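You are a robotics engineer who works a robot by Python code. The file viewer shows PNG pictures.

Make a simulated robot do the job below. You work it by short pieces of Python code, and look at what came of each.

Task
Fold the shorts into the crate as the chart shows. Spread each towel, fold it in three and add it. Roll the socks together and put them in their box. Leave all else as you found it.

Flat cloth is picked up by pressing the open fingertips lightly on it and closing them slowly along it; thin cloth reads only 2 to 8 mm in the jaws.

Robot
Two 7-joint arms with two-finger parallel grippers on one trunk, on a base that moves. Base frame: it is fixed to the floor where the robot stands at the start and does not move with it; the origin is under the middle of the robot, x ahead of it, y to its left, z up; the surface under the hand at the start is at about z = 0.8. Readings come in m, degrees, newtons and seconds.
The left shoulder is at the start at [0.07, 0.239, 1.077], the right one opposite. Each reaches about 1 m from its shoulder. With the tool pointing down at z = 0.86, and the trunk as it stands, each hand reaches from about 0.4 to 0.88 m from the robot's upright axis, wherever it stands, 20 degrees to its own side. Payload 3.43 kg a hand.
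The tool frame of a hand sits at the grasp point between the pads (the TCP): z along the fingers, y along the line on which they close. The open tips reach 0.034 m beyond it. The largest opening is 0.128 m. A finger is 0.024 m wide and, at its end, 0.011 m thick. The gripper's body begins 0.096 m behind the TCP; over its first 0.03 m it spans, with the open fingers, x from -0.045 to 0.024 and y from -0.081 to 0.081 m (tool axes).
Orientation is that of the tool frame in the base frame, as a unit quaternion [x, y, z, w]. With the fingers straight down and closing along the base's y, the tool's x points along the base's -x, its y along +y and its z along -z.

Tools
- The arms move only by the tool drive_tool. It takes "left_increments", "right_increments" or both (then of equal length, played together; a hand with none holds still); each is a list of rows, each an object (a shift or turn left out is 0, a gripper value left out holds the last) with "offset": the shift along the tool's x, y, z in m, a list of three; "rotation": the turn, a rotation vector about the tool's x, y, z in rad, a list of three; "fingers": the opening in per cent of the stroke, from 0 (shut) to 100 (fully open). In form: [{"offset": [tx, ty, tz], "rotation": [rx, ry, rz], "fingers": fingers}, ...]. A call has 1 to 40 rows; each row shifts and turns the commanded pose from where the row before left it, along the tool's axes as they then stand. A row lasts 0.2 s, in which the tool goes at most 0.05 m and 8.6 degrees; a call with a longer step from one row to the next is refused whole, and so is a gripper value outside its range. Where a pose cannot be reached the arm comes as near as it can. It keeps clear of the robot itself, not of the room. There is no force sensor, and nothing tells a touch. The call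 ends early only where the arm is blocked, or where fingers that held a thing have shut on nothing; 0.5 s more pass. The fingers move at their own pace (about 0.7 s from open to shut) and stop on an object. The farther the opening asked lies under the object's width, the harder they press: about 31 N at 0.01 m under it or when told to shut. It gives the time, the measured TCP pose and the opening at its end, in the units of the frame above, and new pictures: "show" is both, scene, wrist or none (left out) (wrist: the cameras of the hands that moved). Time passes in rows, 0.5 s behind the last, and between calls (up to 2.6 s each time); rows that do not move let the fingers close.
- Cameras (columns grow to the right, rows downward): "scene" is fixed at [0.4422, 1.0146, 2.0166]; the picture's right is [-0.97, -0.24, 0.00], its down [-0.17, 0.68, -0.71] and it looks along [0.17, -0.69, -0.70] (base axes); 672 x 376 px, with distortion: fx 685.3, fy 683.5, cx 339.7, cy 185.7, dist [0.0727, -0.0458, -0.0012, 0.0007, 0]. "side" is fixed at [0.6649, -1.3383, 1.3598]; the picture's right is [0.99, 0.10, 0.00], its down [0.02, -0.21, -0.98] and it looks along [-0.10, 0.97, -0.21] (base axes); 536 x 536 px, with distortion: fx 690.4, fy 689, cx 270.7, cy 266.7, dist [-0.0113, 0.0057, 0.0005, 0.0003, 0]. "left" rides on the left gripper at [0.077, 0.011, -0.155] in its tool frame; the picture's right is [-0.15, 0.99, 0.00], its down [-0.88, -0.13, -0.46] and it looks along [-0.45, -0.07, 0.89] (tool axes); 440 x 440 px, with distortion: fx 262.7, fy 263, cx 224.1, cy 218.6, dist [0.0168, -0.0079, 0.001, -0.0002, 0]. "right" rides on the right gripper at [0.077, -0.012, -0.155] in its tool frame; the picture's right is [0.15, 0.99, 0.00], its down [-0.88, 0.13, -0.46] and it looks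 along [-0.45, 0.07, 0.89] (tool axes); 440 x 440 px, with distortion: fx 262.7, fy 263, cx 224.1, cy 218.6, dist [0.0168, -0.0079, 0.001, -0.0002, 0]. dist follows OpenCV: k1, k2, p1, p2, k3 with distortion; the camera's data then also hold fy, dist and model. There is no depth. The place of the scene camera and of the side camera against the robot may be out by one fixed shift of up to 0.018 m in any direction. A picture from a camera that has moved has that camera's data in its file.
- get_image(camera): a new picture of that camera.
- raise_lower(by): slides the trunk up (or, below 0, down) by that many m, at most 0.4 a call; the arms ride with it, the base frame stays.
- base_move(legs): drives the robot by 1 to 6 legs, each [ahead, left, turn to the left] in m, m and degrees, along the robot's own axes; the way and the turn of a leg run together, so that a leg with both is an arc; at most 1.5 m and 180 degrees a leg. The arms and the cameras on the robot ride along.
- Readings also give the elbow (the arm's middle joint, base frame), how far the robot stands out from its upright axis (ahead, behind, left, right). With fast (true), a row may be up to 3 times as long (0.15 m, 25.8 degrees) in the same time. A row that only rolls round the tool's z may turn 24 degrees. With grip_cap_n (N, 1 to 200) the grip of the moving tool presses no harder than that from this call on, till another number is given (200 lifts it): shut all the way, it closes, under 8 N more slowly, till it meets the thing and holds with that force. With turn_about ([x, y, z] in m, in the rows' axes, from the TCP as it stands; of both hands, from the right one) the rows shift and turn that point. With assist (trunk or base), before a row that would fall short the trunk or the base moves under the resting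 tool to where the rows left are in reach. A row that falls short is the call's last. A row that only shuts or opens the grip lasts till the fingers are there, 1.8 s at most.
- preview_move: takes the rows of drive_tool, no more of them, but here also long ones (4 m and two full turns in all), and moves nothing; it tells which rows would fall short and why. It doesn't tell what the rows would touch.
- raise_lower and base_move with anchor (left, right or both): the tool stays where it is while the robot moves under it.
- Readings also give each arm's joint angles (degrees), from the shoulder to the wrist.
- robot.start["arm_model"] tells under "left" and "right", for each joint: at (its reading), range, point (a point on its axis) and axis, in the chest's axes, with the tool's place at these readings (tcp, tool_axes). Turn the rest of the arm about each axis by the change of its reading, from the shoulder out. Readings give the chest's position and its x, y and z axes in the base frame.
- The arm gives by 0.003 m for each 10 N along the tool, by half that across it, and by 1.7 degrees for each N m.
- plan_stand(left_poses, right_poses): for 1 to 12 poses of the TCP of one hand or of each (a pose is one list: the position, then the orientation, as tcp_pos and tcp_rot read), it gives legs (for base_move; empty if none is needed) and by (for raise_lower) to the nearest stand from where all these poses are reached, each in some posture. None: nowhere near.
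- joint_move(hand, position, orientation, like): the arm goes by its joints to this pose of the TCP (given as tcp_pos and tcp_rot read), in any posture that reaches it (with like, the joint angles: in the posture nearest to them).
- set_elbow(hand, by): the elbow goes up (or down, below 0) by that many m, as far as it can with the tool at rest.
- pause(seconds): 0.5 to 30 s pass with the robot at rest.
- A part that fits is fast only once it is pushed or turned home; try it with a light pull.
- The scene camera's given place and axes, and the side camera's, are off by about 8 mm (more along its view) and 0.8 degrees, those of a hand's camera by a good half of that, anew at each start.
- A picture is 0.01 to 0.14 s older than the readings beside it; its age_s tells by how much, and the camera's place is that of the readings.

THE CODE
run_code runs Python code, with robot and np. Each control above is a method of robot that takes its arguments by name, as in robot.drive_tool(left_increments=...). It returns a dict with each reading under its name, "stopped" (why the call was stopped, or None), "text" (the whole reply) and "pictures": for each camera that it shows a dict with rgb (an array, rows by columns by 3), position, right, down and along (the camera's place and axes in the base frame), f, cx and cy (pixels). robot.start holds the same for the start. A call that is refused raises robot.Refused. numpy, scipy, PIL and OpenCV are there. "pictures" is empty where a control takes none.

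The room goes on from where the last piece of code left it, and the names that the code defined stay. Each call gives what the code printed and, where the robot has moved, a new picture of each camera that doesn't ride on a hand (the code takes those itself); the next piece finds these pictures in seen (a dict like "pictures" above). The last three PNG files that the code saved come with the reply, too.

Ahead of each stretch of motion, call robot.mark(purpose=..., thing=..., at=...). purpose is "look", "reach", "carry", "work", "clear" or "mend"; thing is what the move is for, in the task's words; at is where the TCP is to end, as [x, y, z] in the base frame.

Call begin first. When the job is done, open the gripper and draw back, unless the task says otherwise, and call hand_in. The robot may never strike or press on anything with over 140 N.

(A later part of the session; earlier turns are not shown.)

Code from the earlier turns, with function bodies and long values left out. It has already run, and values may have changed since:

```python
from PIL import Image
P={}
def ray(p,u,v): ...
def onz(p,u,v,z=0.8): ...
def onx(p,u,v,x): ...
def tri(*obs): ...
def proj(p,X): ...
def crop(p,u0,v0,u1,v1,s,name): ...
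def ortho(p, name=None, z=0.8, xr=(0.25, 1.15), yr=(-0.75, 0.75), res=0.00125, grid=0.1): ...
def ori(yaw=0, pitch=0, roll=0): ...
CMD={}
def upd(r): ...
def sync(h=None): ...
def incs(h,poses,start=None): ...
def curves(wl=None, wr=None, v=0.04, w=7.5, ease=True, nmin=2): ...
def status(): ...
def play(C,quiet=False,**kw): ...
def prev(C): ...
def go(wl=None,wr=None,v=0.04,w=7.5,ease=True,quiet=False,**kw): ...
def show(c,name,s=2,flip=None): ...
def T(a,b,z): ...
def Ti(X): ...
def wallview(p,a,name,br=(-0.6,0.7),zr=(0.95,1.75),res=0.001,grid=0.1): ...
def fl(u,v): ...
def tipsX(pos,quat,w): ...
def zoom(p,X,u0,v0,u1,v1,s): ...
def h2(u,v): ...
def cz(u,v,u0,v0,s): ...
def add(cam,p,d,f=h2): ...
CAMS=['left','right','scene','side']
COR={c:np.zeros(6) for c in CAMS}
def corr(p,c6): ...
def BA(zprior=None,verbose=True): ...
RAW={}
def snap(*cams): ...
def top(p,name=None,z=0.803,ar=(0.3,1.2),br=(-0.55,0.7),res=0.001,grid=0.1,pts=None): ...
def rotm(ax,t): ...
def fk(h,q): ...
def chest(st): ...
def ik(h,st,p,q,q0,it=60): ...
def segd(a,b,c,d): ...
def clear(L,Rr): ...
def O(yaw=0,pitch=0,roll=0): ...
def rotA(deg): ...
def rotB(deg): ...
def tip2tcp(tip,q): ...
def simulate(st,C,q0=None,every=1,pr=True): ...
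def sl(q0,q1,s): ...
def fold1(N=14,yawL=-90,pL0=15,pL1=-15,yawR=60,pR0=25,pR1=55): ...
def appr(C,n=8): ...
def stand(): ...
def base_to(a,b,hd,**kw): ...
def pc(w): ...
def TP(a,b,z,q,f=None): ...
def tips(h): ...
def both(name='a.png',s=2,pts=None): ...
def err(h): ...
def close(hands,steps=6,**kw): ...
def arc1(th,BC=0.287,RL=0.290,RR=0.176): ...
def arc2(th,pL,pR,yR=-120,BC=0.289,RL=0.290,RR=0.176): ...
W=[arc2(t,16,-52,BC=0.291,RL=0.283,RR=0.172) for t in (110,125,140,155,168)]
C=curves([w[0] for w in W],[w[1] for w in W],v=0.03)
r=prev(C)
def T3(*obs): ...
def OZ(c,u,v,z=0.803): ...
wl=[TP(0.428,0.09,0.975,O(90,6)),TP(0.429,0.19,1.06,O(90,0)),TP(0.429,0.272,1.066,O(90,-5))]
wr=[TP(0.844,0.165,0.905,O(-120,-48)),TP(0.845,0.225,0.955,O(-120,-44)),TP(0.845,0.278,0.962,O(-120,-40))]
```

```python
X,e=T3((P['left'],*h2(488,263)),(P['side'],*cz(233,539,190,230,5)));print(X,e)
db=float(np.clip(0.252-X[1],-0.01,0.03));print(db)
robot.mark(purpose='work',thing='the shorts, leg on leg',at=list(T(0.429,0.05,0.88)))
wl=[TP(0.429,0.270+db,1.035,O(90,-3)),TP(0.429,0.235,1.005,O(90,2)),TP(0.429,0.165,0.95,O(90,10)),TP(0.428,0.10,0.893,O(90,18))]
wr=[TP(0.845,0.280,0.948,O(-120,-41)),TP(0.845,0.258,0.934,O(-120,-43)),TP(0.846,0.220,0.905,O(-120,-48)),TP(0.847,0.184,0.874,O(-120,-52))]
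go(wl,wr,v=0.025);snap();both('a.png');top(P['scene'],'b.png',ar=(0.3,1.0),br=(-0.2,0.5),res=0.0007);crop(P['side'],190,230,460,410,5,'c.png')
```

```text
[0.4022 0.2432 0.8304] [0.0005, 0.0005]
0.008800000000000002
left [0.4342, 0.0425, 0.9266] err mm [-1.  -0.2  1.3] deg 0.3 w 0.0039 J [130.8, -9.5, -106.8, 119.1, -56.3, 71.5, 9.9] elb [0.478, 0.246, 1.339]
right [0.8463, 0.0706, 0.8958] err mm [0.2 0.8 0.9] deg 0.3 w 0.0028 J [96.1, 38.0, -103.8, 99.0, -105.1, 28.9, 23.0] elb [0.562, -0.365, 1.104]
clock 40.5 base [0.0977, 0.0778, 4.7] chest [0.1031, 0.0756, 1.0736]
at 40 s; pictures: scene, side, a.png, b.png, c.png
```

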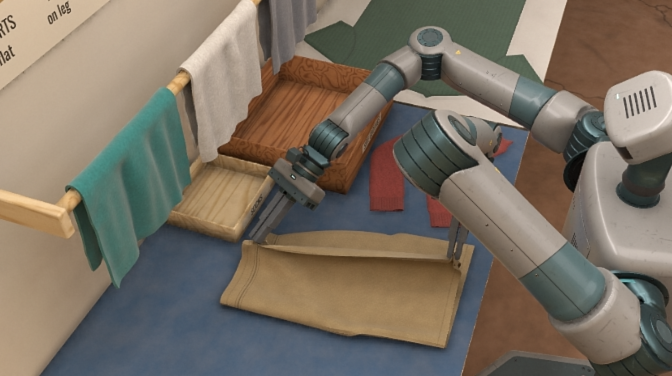

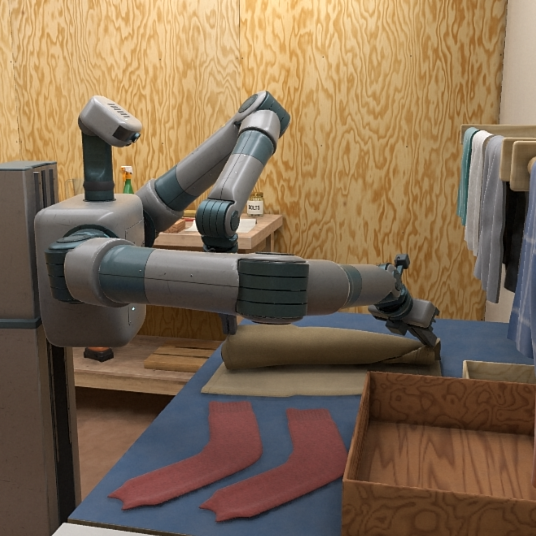

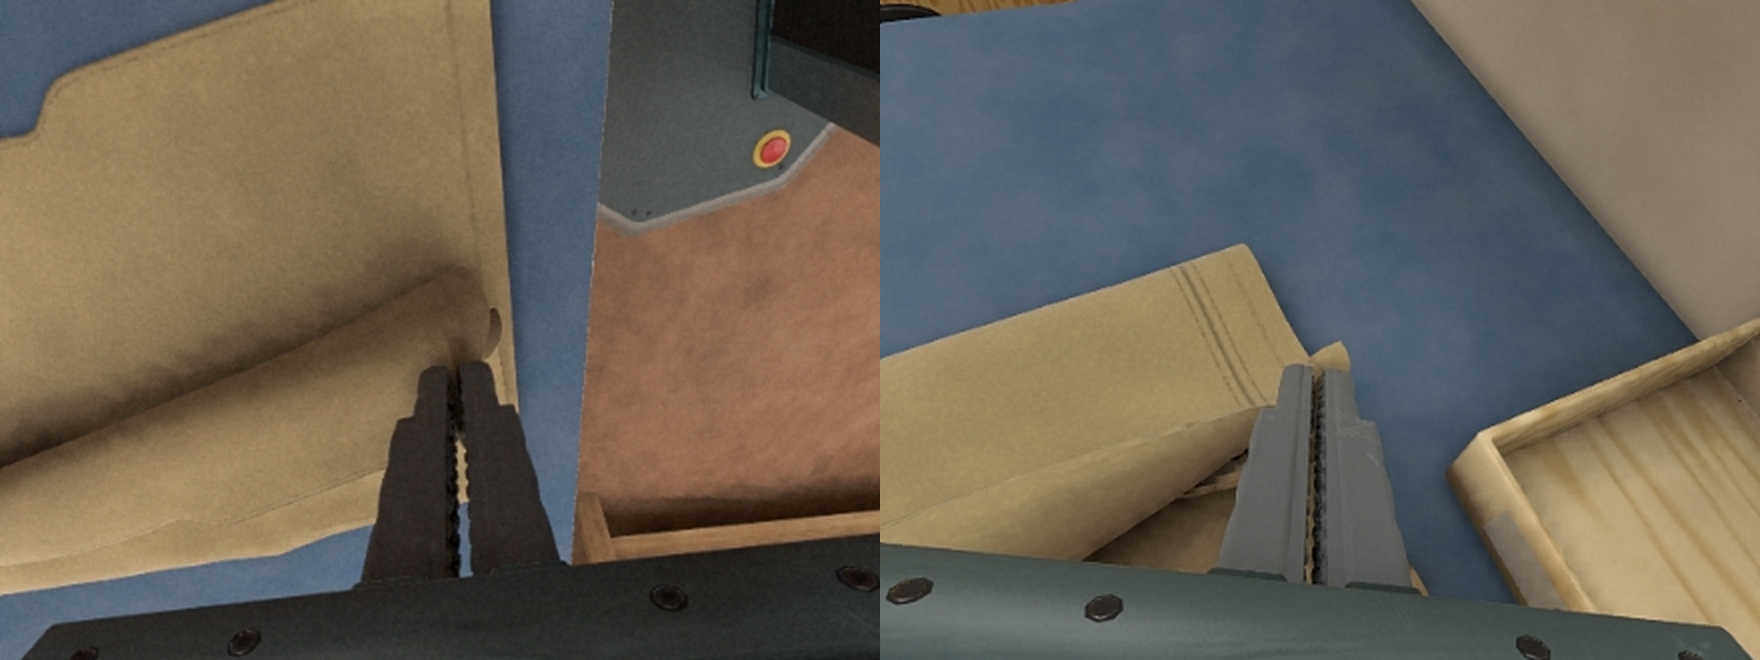

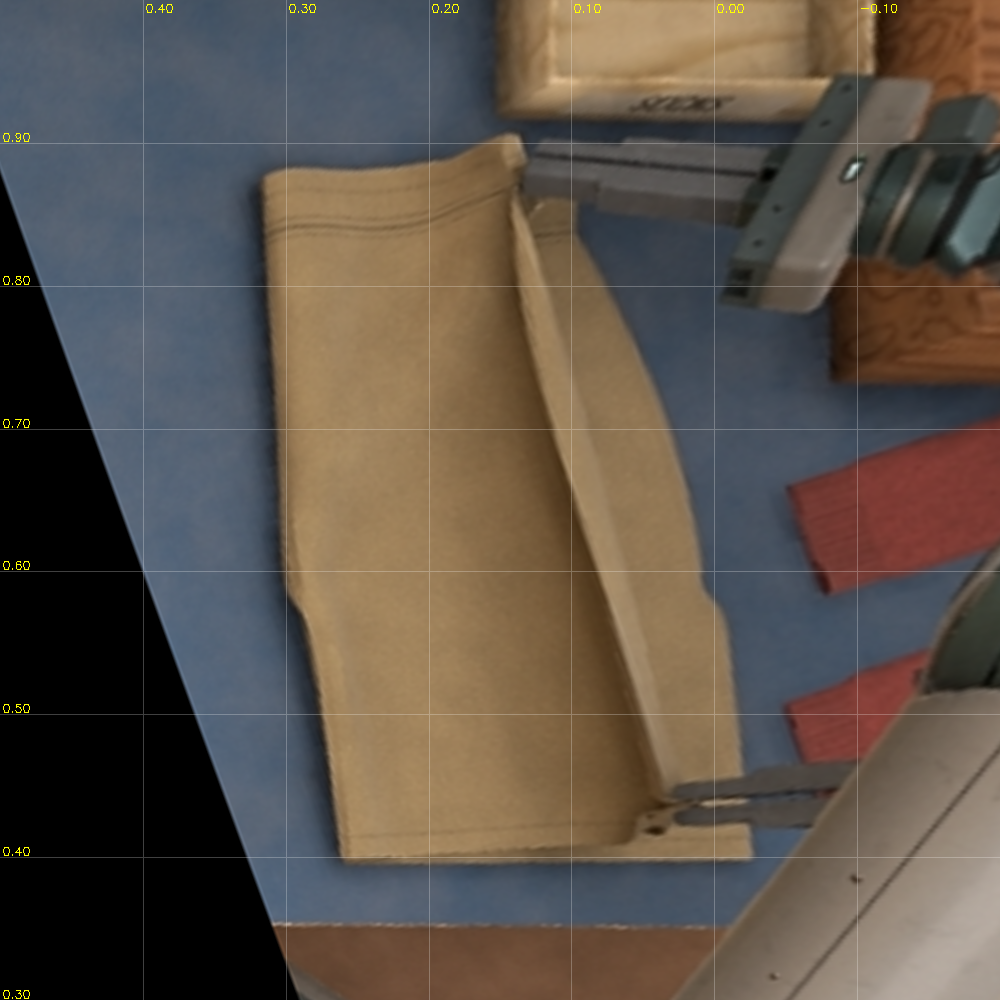

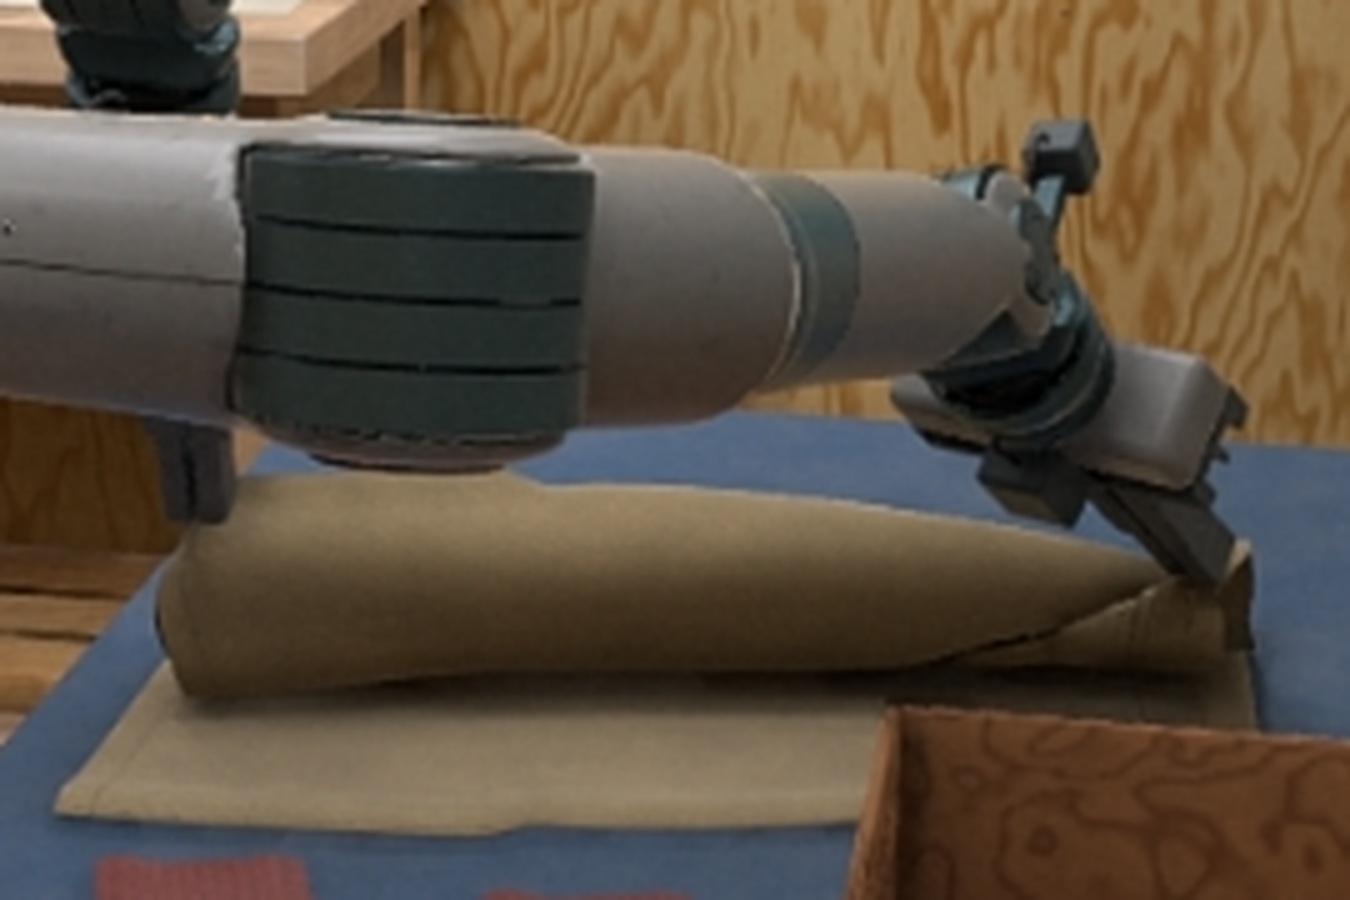

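```python
for pl in (34,28,22):
    C=curves([TP(0.428,0.035,0.848,O(90,pl))],[TP(0.848,0.135,0.843,O(-120,-56))],v=0.02);r=prev(C)
    if 'every row' in r['text']: break
play(C);snap();both('a.png');top(P['scene'],'b.png',ar=(0.3,1.0),br=(-0.2,0.5),res=0.0007);crop(P['side'],190,230,460,410,5,'c.png')
```

```text
6 rows: every row is in reach
left [0.4271, -0.0275, 0.8779] err mm [-0.1  2.8  1.7] deg 0.3 w 0.0039 J [95.6, -23.4, -93.0, 100.8, -72.5, 115.1, 25.3] elb [0.542, 0.152, 1.109]
right [0.8409, 0.0208, 0.8626] err mm [-0.1  0.9  0.6] deg 0.2 w 0.0028 J [92.4, 44.6, -105.5, 101.4, -108.8, 21.1, 20.7] elb [0.537, -0.407, 1.079]
clock 43.3 base [0.0977, 0.0778, 4.7] chest [0.1031, 0.0748, 1.0736]
at 43 s; pictures: scene, side, a.png, b.png, c.png
```

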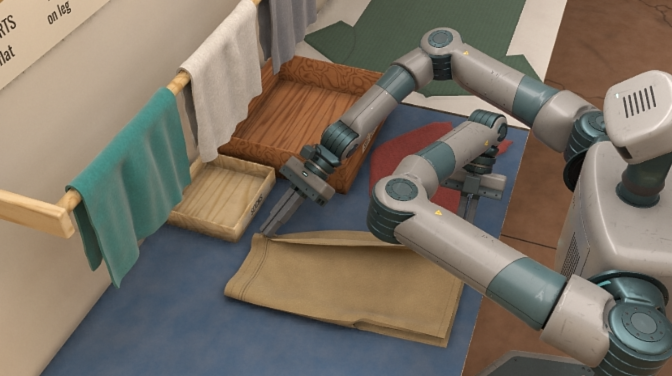

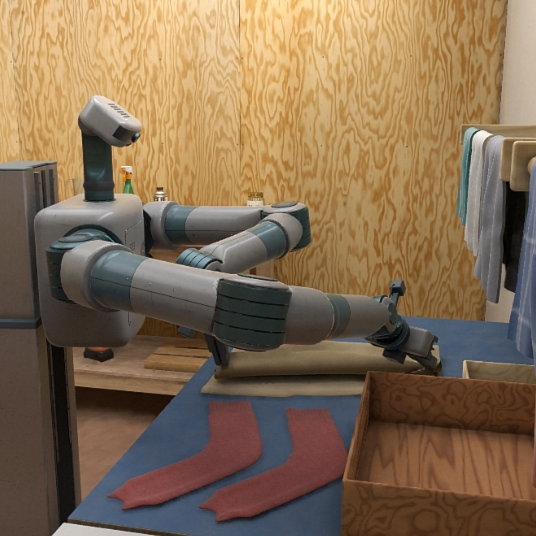

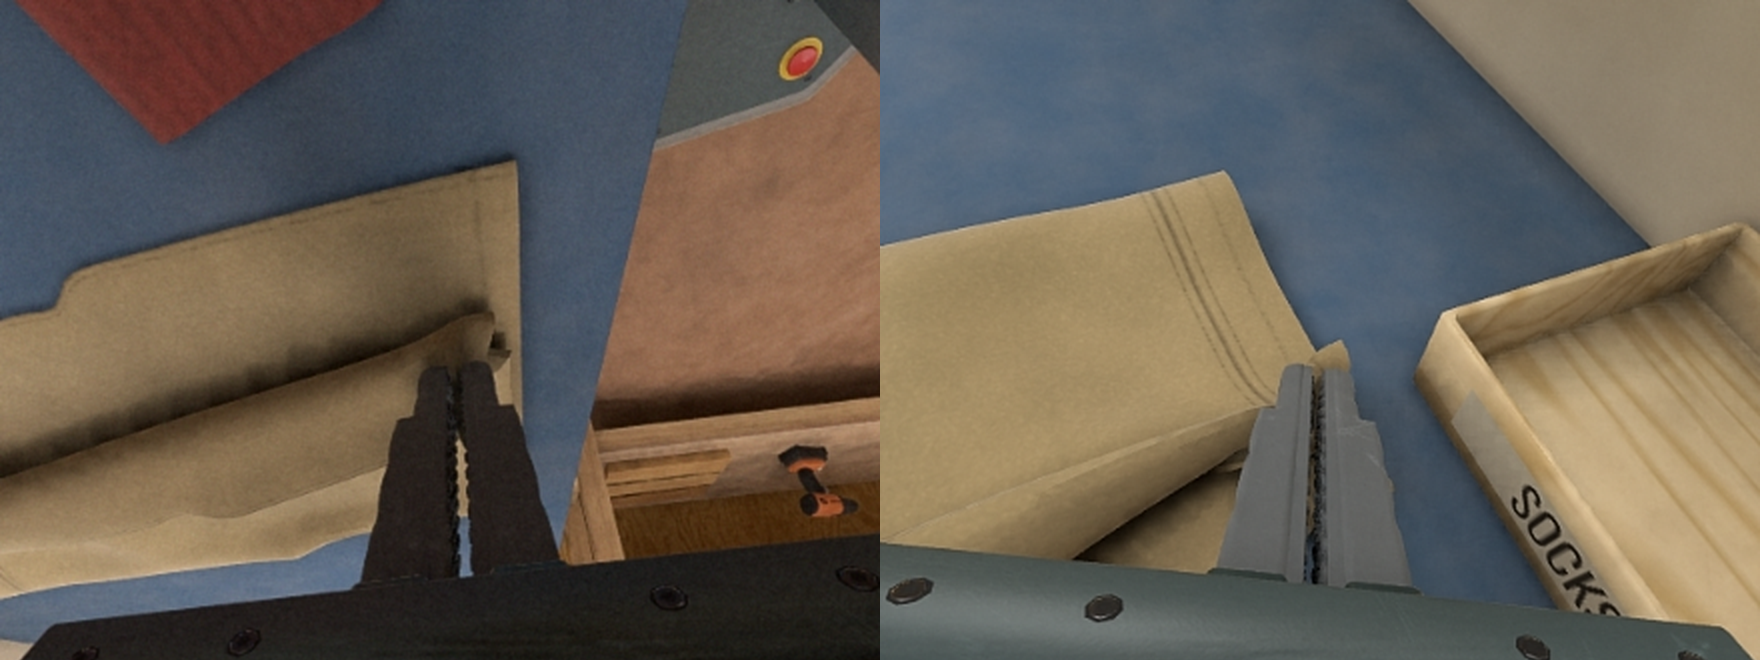

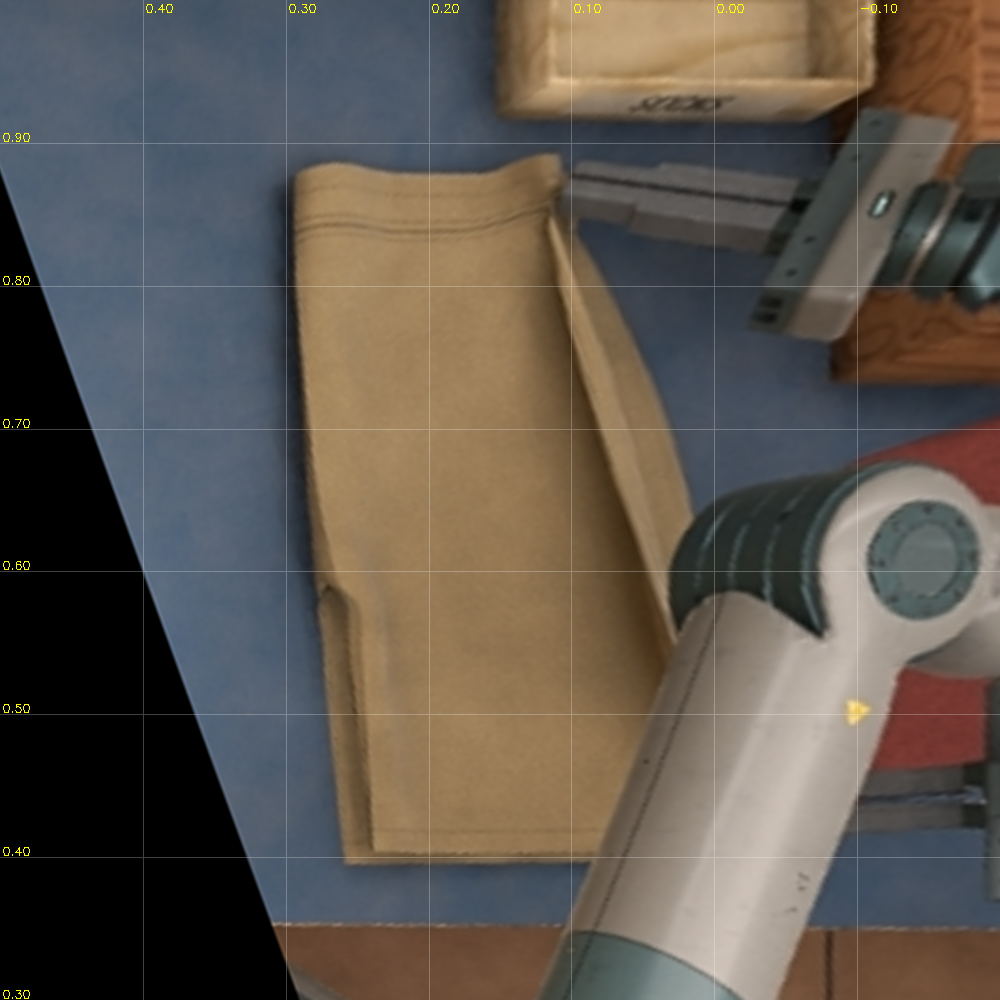

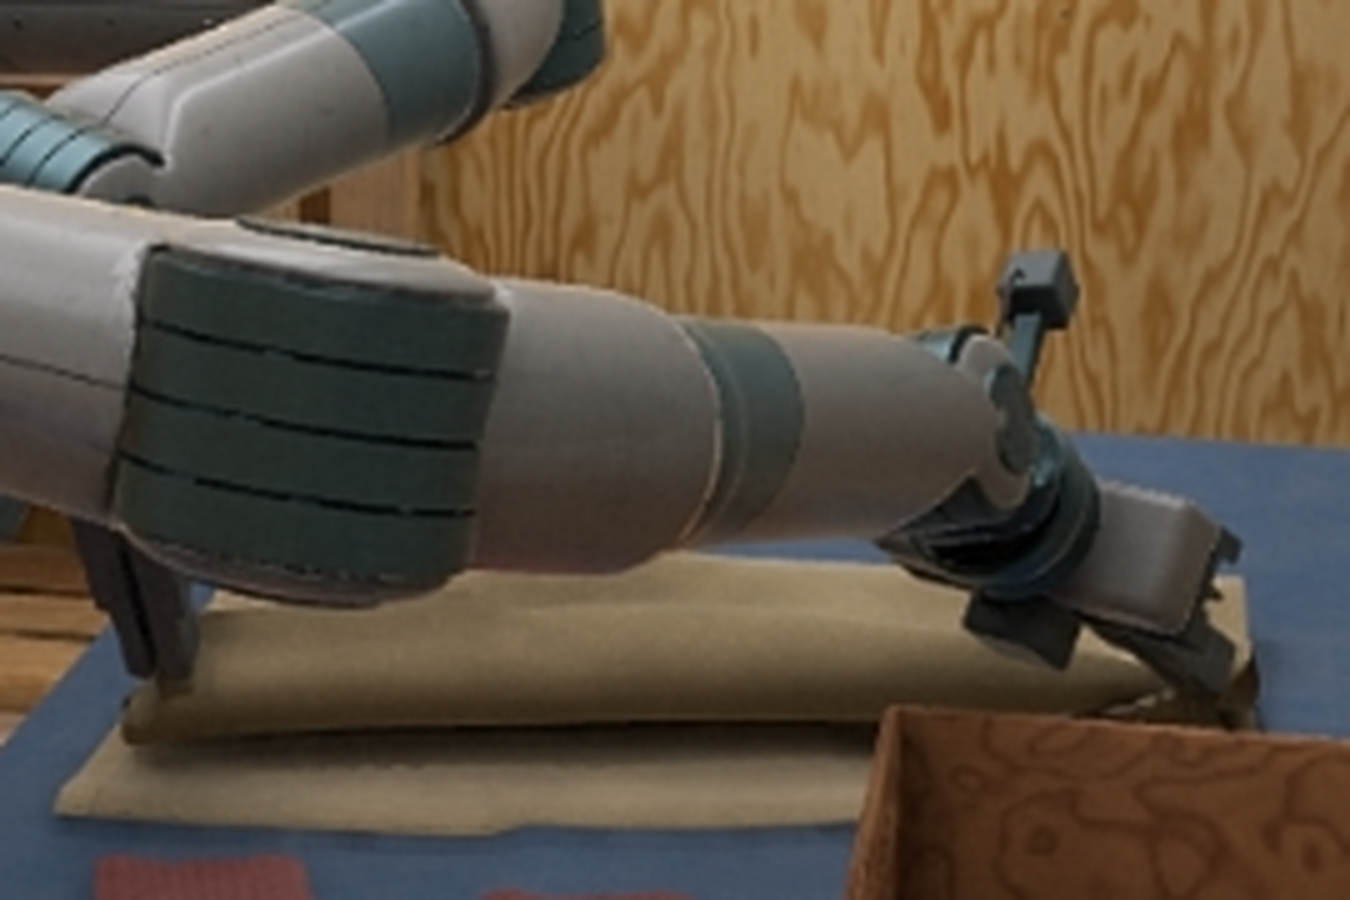

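```python
go([TP(0.427,0.039,0.841,O(90,33))],[TP(0.848,0.118,0.836,O(-120,-56))],v=0.012,quiet=True)
robot.mark(purpose='clear',thing='the shorts',at=list(T(0.44,0.03,0.97)))
def fing(**kw): return play({h:[(CMD[h][0],CMD[h][1],f)] for h,f in kw.items()},quiet=True)
fing(left=25,right=25)
go([TP(0.428,0.02,0.875,O(90,25),32),TP(0.44,0.05,0.95,O(90,0),40)],[TP(0.84,0.09,0.865,O(-120,-52),32),TP(0.82,0.05,0.94,O(-120,-40),40)],v=0.04)
snap();both('a.png');top(P['scene'],'b.png',ar=(0.3,1.0),br=(-0.2,0.5),res=0.0007);crop(P['side'],190,230,460,410,5,'c.png')
```

```text
left [0.4414, 0.0021, 0.985] err mm [-1.4 -0.1  1. ] deg 0.2 w 0.0498 J [107.5, -0.5, -79.4, 118.6, -69.8, 90.6, 20.0] elb [0.557, 0.319, 1.209]
right [0.8082, -0.0559, 0.9658] err mm [ 0.5  0.6 -0.2] deg 0.4 w 0.0498 J [109.4, 49.7, -106.2, 103.4, -80.9, 45.8, 3.5] elb [0.499, -0.438, 1.166]
clock 48.2 base [0.0977, 0.0777, 4.7] chest [0.1031, 0.0752, 1.0739]
at 48 s; pictures: scene, side, a.png, b.png, c.png
```

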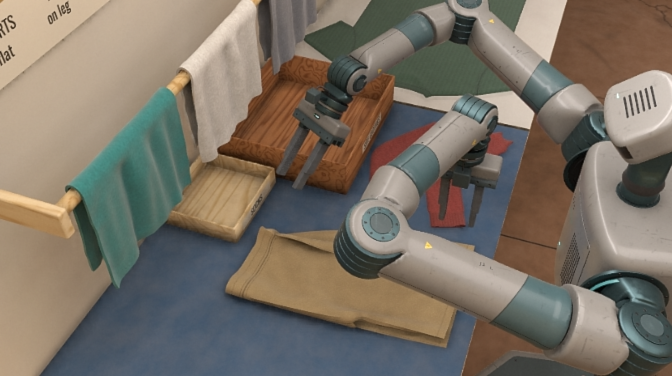

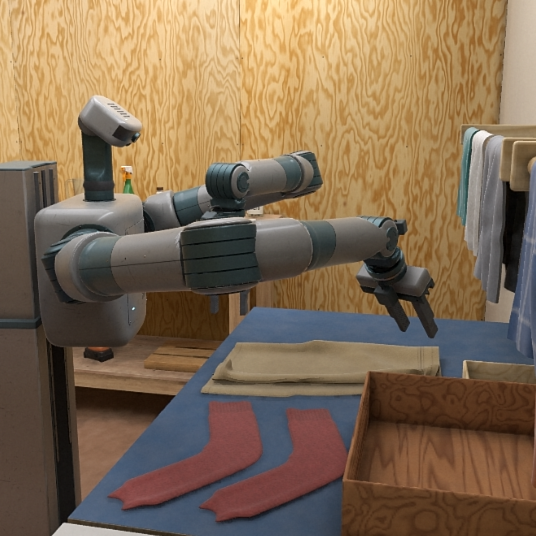

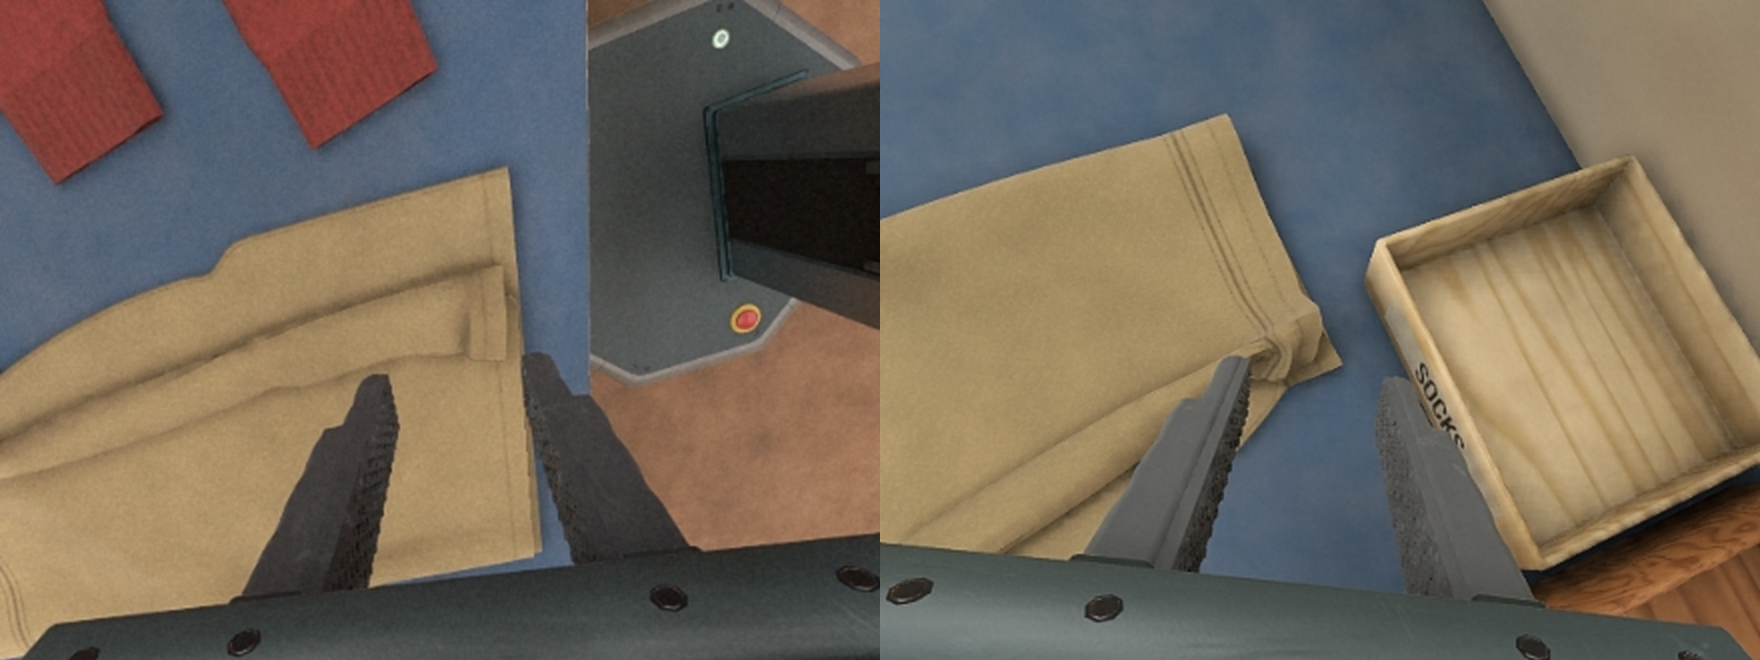

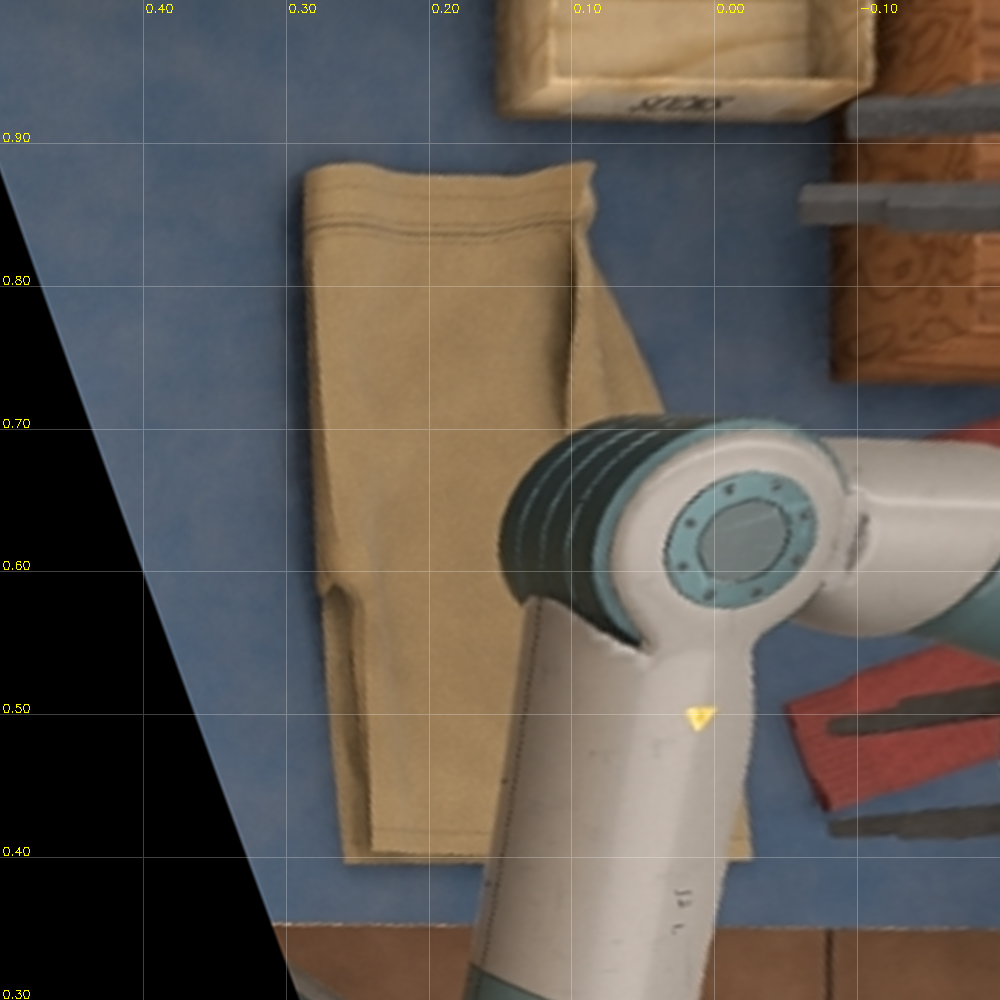

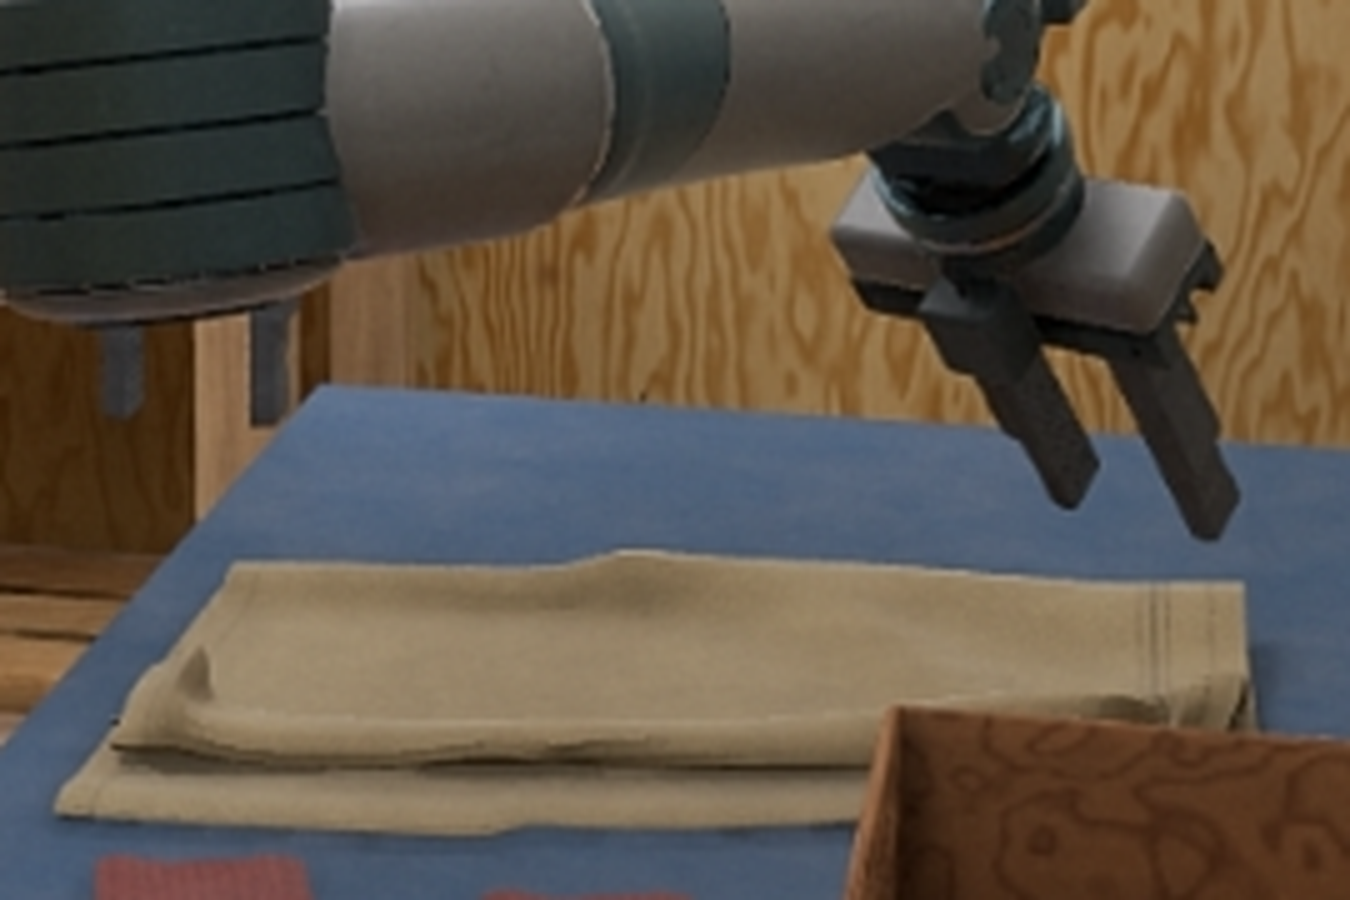

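```python
def snapavg(c,n=5):
    ps=[robot.get_image(camera=c)['pictures'][c] for i in range(n)];p=dict(ps[-1]);p['rgb']=np.mean([x['rgb'].astype(float) for x in ps],0).round().astype(np.uint8);RAW[c]=p;P[c]=corr(p,COR[c]);return P[c]
V1={c:snapavg(c) for c in CAMS}
kw=dict(ar=(0.35,0.95),br=(-0.1,0.35),res=0.0006,grid=0.05,z=0.812)
Image.fromarray(np.hstack([top(P['left'],**kw),top(P['right'],**kw)])).save('a.png')
print('top inner hem',T3((P['left'],*h2(533,552)),(P['side'],*cz(232,563,190,230,5))))
print('flap corner',T3((P['left'],*h2(503,360)),(P['side'],*cz(150,668,190,230,5))))
print('flap fold end',T3((P['left'],*h2(502,266)),(P['side'],*cz(112,745,190,230,5))))
print('bottom hem corner',T3((P['left'],*h2(508,166)),(P['side'],*cz(54,810,190,230,5))))
```

```text
top inner hem (array([0.403 , 0.2431, 0.8188]), [0.0009, 0.0009])
flap corner (array([0.4104, 0.0827, 0.826 ]), [0.0023, 0.0023])
flap fold end (array([0.4068, 0.0297, 0.8113]), [0.0001, 0.0001])
bottom hem corner (array([ 0.3979, -0.0227,  0.8034]), [0.0001, 0.0001])
at 48 s; pictures: a.png
```

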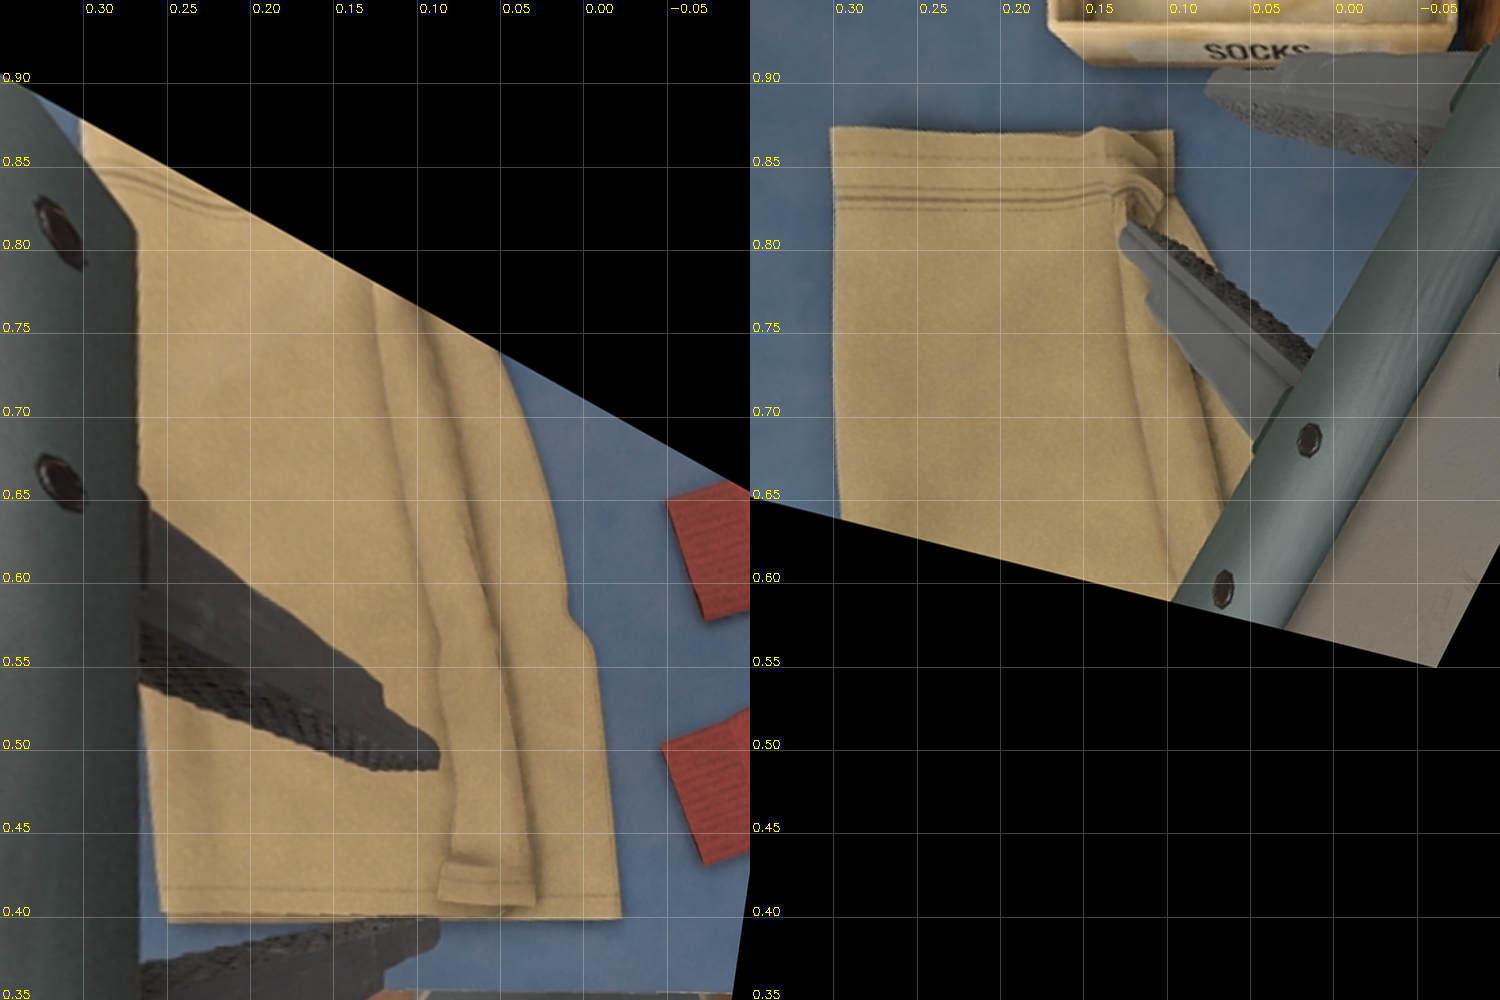

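```python
qL=O(90,0);qR=O(-90,0)
C=curves([TP(0.48,0.105,0.90,qL,90),TP(0.492,0.112,0.84,qL,92)],[TP(0.755,0.125,0.91,O(-100,-10),90),TP(0.735,0.148,0.84,qR,92)],v=0.035);r=prev(C)
simulate(stand(),C,every=3)
robot.mark(purpose='mend',thing='the shorts, folded-back side seam',at=list(T(0.492,-0.05,0.85)))
play(C)
V2={c:snapavg(c) for c in CAMS};both('a.png')
from scipy.ndimage import uniform_filter,gaussian_filter
def heights(pa,pb,ar,br,zs=np.arange(0.796,0.84,0.001),res=0.001,win=25):
    sc=[]
    for z in zs:
        A,B=[top(p,z=z,ar=ar,br=br,res=res,grid=0).astype(np.float32).mean(2) for p in(pa,pb)]
        A=gaussian_filter(A,0.8)-gaussian_filter(A,5);B=gaussian_filter(B,0.8)-gaussian_filter(B,5)
        sc.append(uniform_filter(A*B,win)/np.sqrt(uniform_filter(A*A,win)*uniform_filter(B*B,win)+1e-3))
    sc=np.array(sc);return zs[sc.argmax(0)],sc.max(0)
def hprint(H,Q,ar,br,step=20,res=0.001,thr=0.5):
    print('      '+' '.join('%5.2f'%(br[1]-j*res) for j in range(step//2,H.shape[1],step)))
    for i in range(step//2,H.shape[0],step): print('%5.2f '%(ar[1]-i*res)+' '.join(('%5.0f'%((H[i,j]-0.8)*1000) if Q[i,j]>thr else '    .') for j in range(step//2,H.shape[1],step)))
H,Q=heights(V1['left'],V2['left'],(0.36,0.7),(-0.06,0.26));hprint(H,Q,(0.36,0.7),(-0.06,0.26))
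H,Q=heights(V1['right'],V2['right'],(0.6,0.9),(0.0,0.32));hprint(H,Q,(0.6,0.9),(0.0,0.32))
```

```text
9 rows: every row is in reach
0  l e0.000 [106   1 -80 118 -71  91  17] el[0.52 0.39 1.2 ] r e0.000 [ 109   47 -106  101  -78   49    0] el[ 0.55 -0.37  1.17] clr 0.161
3  l e0.000 [103   6 -82 119 -74  91  13] el[0.52 0.43 1.18] r e0.000 [ 111   35 -107   94  -72   64   -6] el[ 0.58 -0.28  1.2 ] clr 0.146
6  l e0.000 [ 99   8 -86 120 -79  90  11] el[0.52 0.45 1.15] r e0.000 [ 110   23 -110   88  -69   74  -13] el[ 0.6  -0.2   1.21] clr 0.116
8  l e0.000 [ 96   9 -90 120 -84  88  10] el[0.52 0.45 1.12] r e0.000 [ 107   18 -112   86  -72   75  -16] el[ 0.61 -0.16  1.19] clr 0.095
left [0.4996, 0.0587, 0.8752] err mm [-1.6  0.5  1.2] deg 0.2 w 0.1179 J [96.1, 8.7, -89.1, 121.9, -84.1, 88.4, 12.3] elb [0.571, 0.389, 1.12]
right [0.7473, 0.0692, 0.8742] err mm [0.6 1.4 0.2] deg 0.3 w 0.1179 J [108.3, 17.8, -112.6, 87.9, -71.4, 74.3, -15.0] elb [0.595, -0.226, 1.193]
clock 50.7 base [0.0977, 0.0777, 4.7] chest [0.1035, 0.0765, 1.0733]
       0.25  0.23  0.21  0.19  0.17  0.15  0.13  0.11  0.09  0.07  0.05  0.03  0.01 -0.01 -0.03 -0.05
 0.69    18     .     .     .     .     .     8     2     .     .     .     .     .     .     .     .
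 0.67     .     .     .     .     .     .     7    10     1    -4     .     .     5     .     .     .
 0.65    11     .     .     .     .     .     7    12    18     7    -2     2     .     .     .     .
 0.63     .     .     .     .     .     .     .    11    14    10     0     1    -2     .     .     .
 0.61     .     .     .     .     .     .     .    12     8    12     8     2    -2     .     .     .
 0.59     .    39     .     .     .     .     .     .    12    12    10     0    -1    -3     .     .
 0.57    23     .     .     .     .     .     .     .    10    12     8     1     0    -2     .     .
 0.55     .     .     .     .     .     .     .     .     7    17    10    -1     2    -3     .     .
 0.53     .     .     .     .     .     .     .     .     7    11     7    -1     1     .     .     .
 0.51    17     .     .     .     .     .     .     .     .     7     7     4     0    39     .     .
 0.49    18     .     9     1     .     .     .     .     .     8     8     5     1    13    36     .
 0.47     .     .     5     6     3     5     .     .     7    10     9     5     1    -4    -4     .
 0.45     .     .     5     5     4     5     4     2    12    14    17     5    -1     .    -4     .
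 0.43     .     .     6     6     7     .     .     .    29    31    31     6    -4     .     .     .
 0.41     .     .     7     6     .     .     .    14    14     .     .     3     0     .     .     .
 0.39     .     .     .     .     .     .     .    14    10     0     2     2     1     .     .     .
 0.37     .     .    35     .     .     .     .     .     .    -4     .    -2     .     .     .     .
       0.31  0.29  0.27  0.25  0.23  0.21  0.19  0.17  0.15  0.13  0.11  0.09  0.07  0.05  0.03  0.01
 0.89     9     6    19     .     .     2     1     1     3    19     .     .     .     .     .    38
 0.87    18    39     .     .    14    10     9    10    12     .     .     .     .     .     .     .
 0.85    18    24     7    25    15    11    11    12    22     .     .     .     .     .     .     .
 0.83    17    25    28    22    13     8     8     7     4     .     .     3     .    -1     .     .
 0.81    18    29    29     .    11    10     9     9     .     .     .     3     3    -1     .     .
 0.79    16    33    34     .     .     9     8     9     .    32     .     .     .     .    -1     .
 0.77    16    37    38     .    11     9    10    12    14    30    30     .     .     .     .     .
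 0.75     .    38     .     .    12    12    14    15     .    26    27     .     .     .     .     .
 0.73     .    39     .    18    16    17    16    15     9    22    22     .     .     .     .     .
 0.71     .    38     .     .    21    18    14    10     9    18    18    11    11     .     .    22
 0.69     .    37     .     .    22     .    11     9     .    15    15    11    11    31     .     .
 0.67     .    35     .     .     .    11     9     9     .     .     .    16    10     .    33     .
 0.65     .     .     .     .    12     9     9     9     .     .     .     .     .     .    -1     .
 0.63     .     .    39     .     .     .     9     8     .     .     .     .     .     .     0     .
 0.61     .     .     .     .     .     .     .     .     .     .     .     .     .     .     .     .
at 51 s; pictures: scene, side, a.png
```

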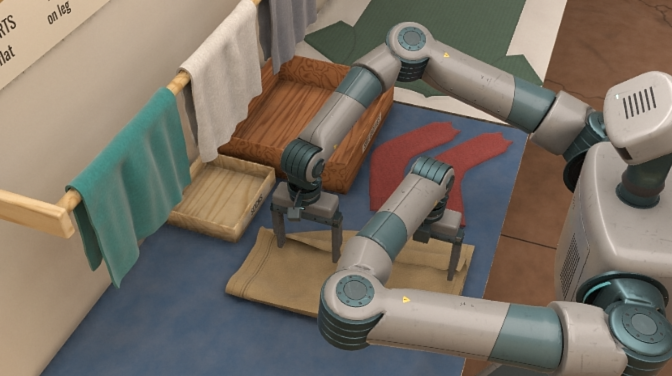

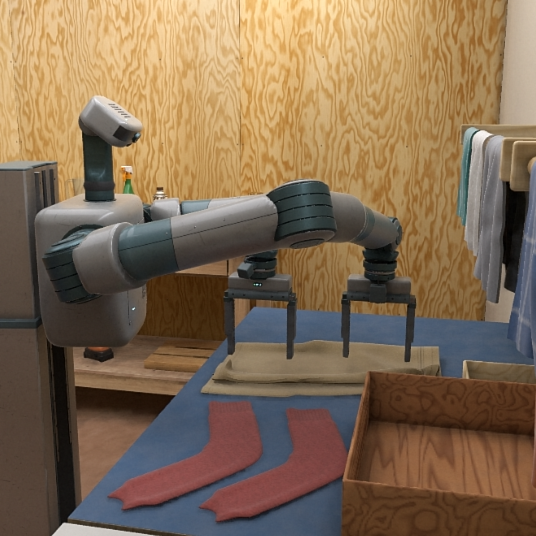

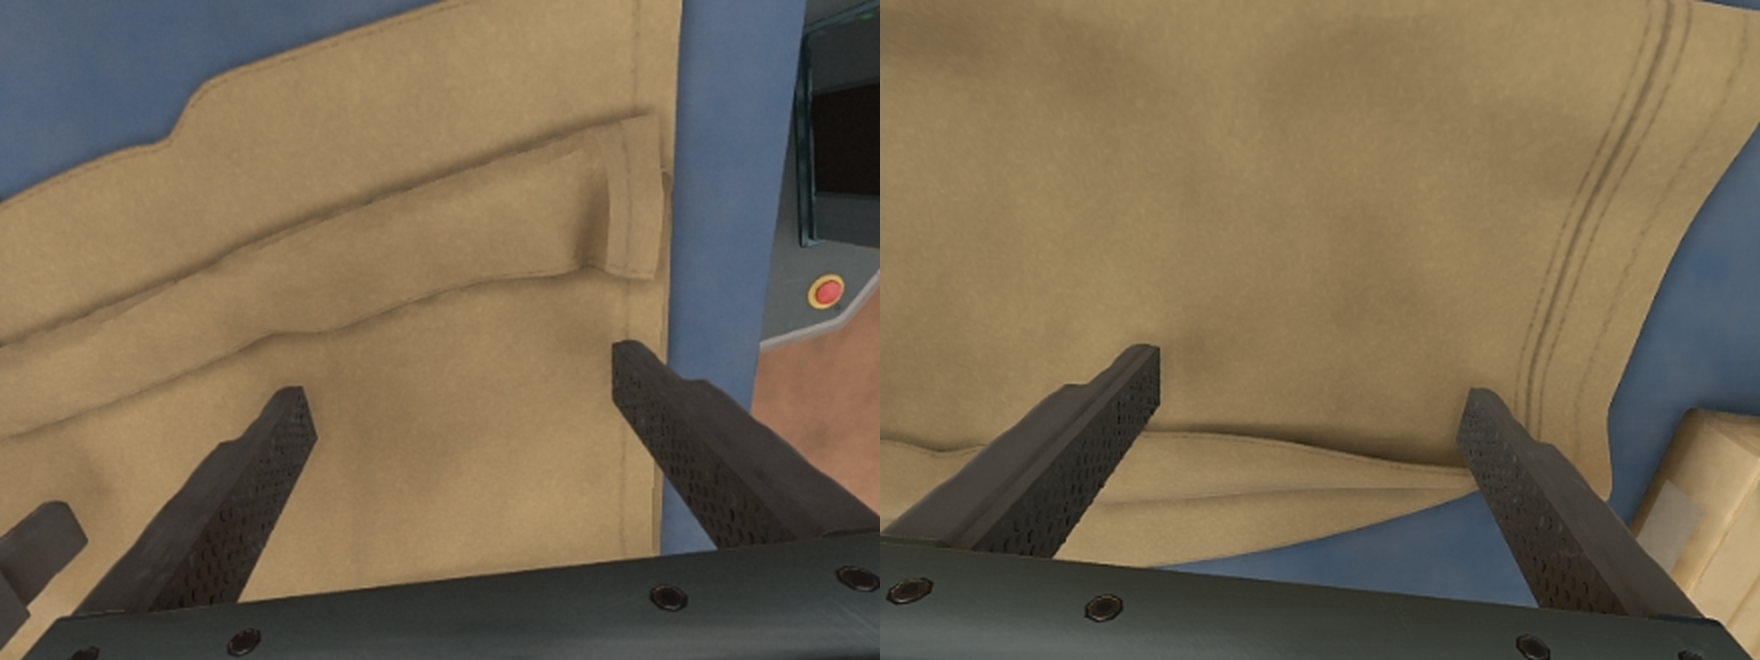

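```python
go([TP(0.492,0.112,0.815,qL),TP(0.492,0.100,0.8085,qL),TP(0.492,0.035,0.8085,qL)],[TP(0.735,0.148,0.817,qR),TP(0.735,0.137,0.810,qR),TP(0.735,0.075,0.810,qR)],v=0.015)
snap();both('a.png');crop(P['side'],190,230,460,410,5,'c.png')
```

```text
left [0.4909, -0.0181, 0.844] err mm [-2.   0.2  1.5] deg 0.2 w 0.1168 J [93.4, -2.1, -91.9, 113.8, -87.7, 86.9, 15.0] elb [0.578, 0.307, 1.1]
right [0.7395, -0.0038, 0.8434] err mm [ 0.7  1.  -0.6] deg 0.2 w 0.1176 J [107.0, 26.7, -114.9, 95.4, -76.1, 71.9, -15.9] elb [0.583, -0.291, 1.178]
clock 53.2 base [0.0977, 0.0778, 4.7] chest [0.1035, 0.0759, 1.0752]
at 53 s; pictures: scene, side, a.png, c.png
```

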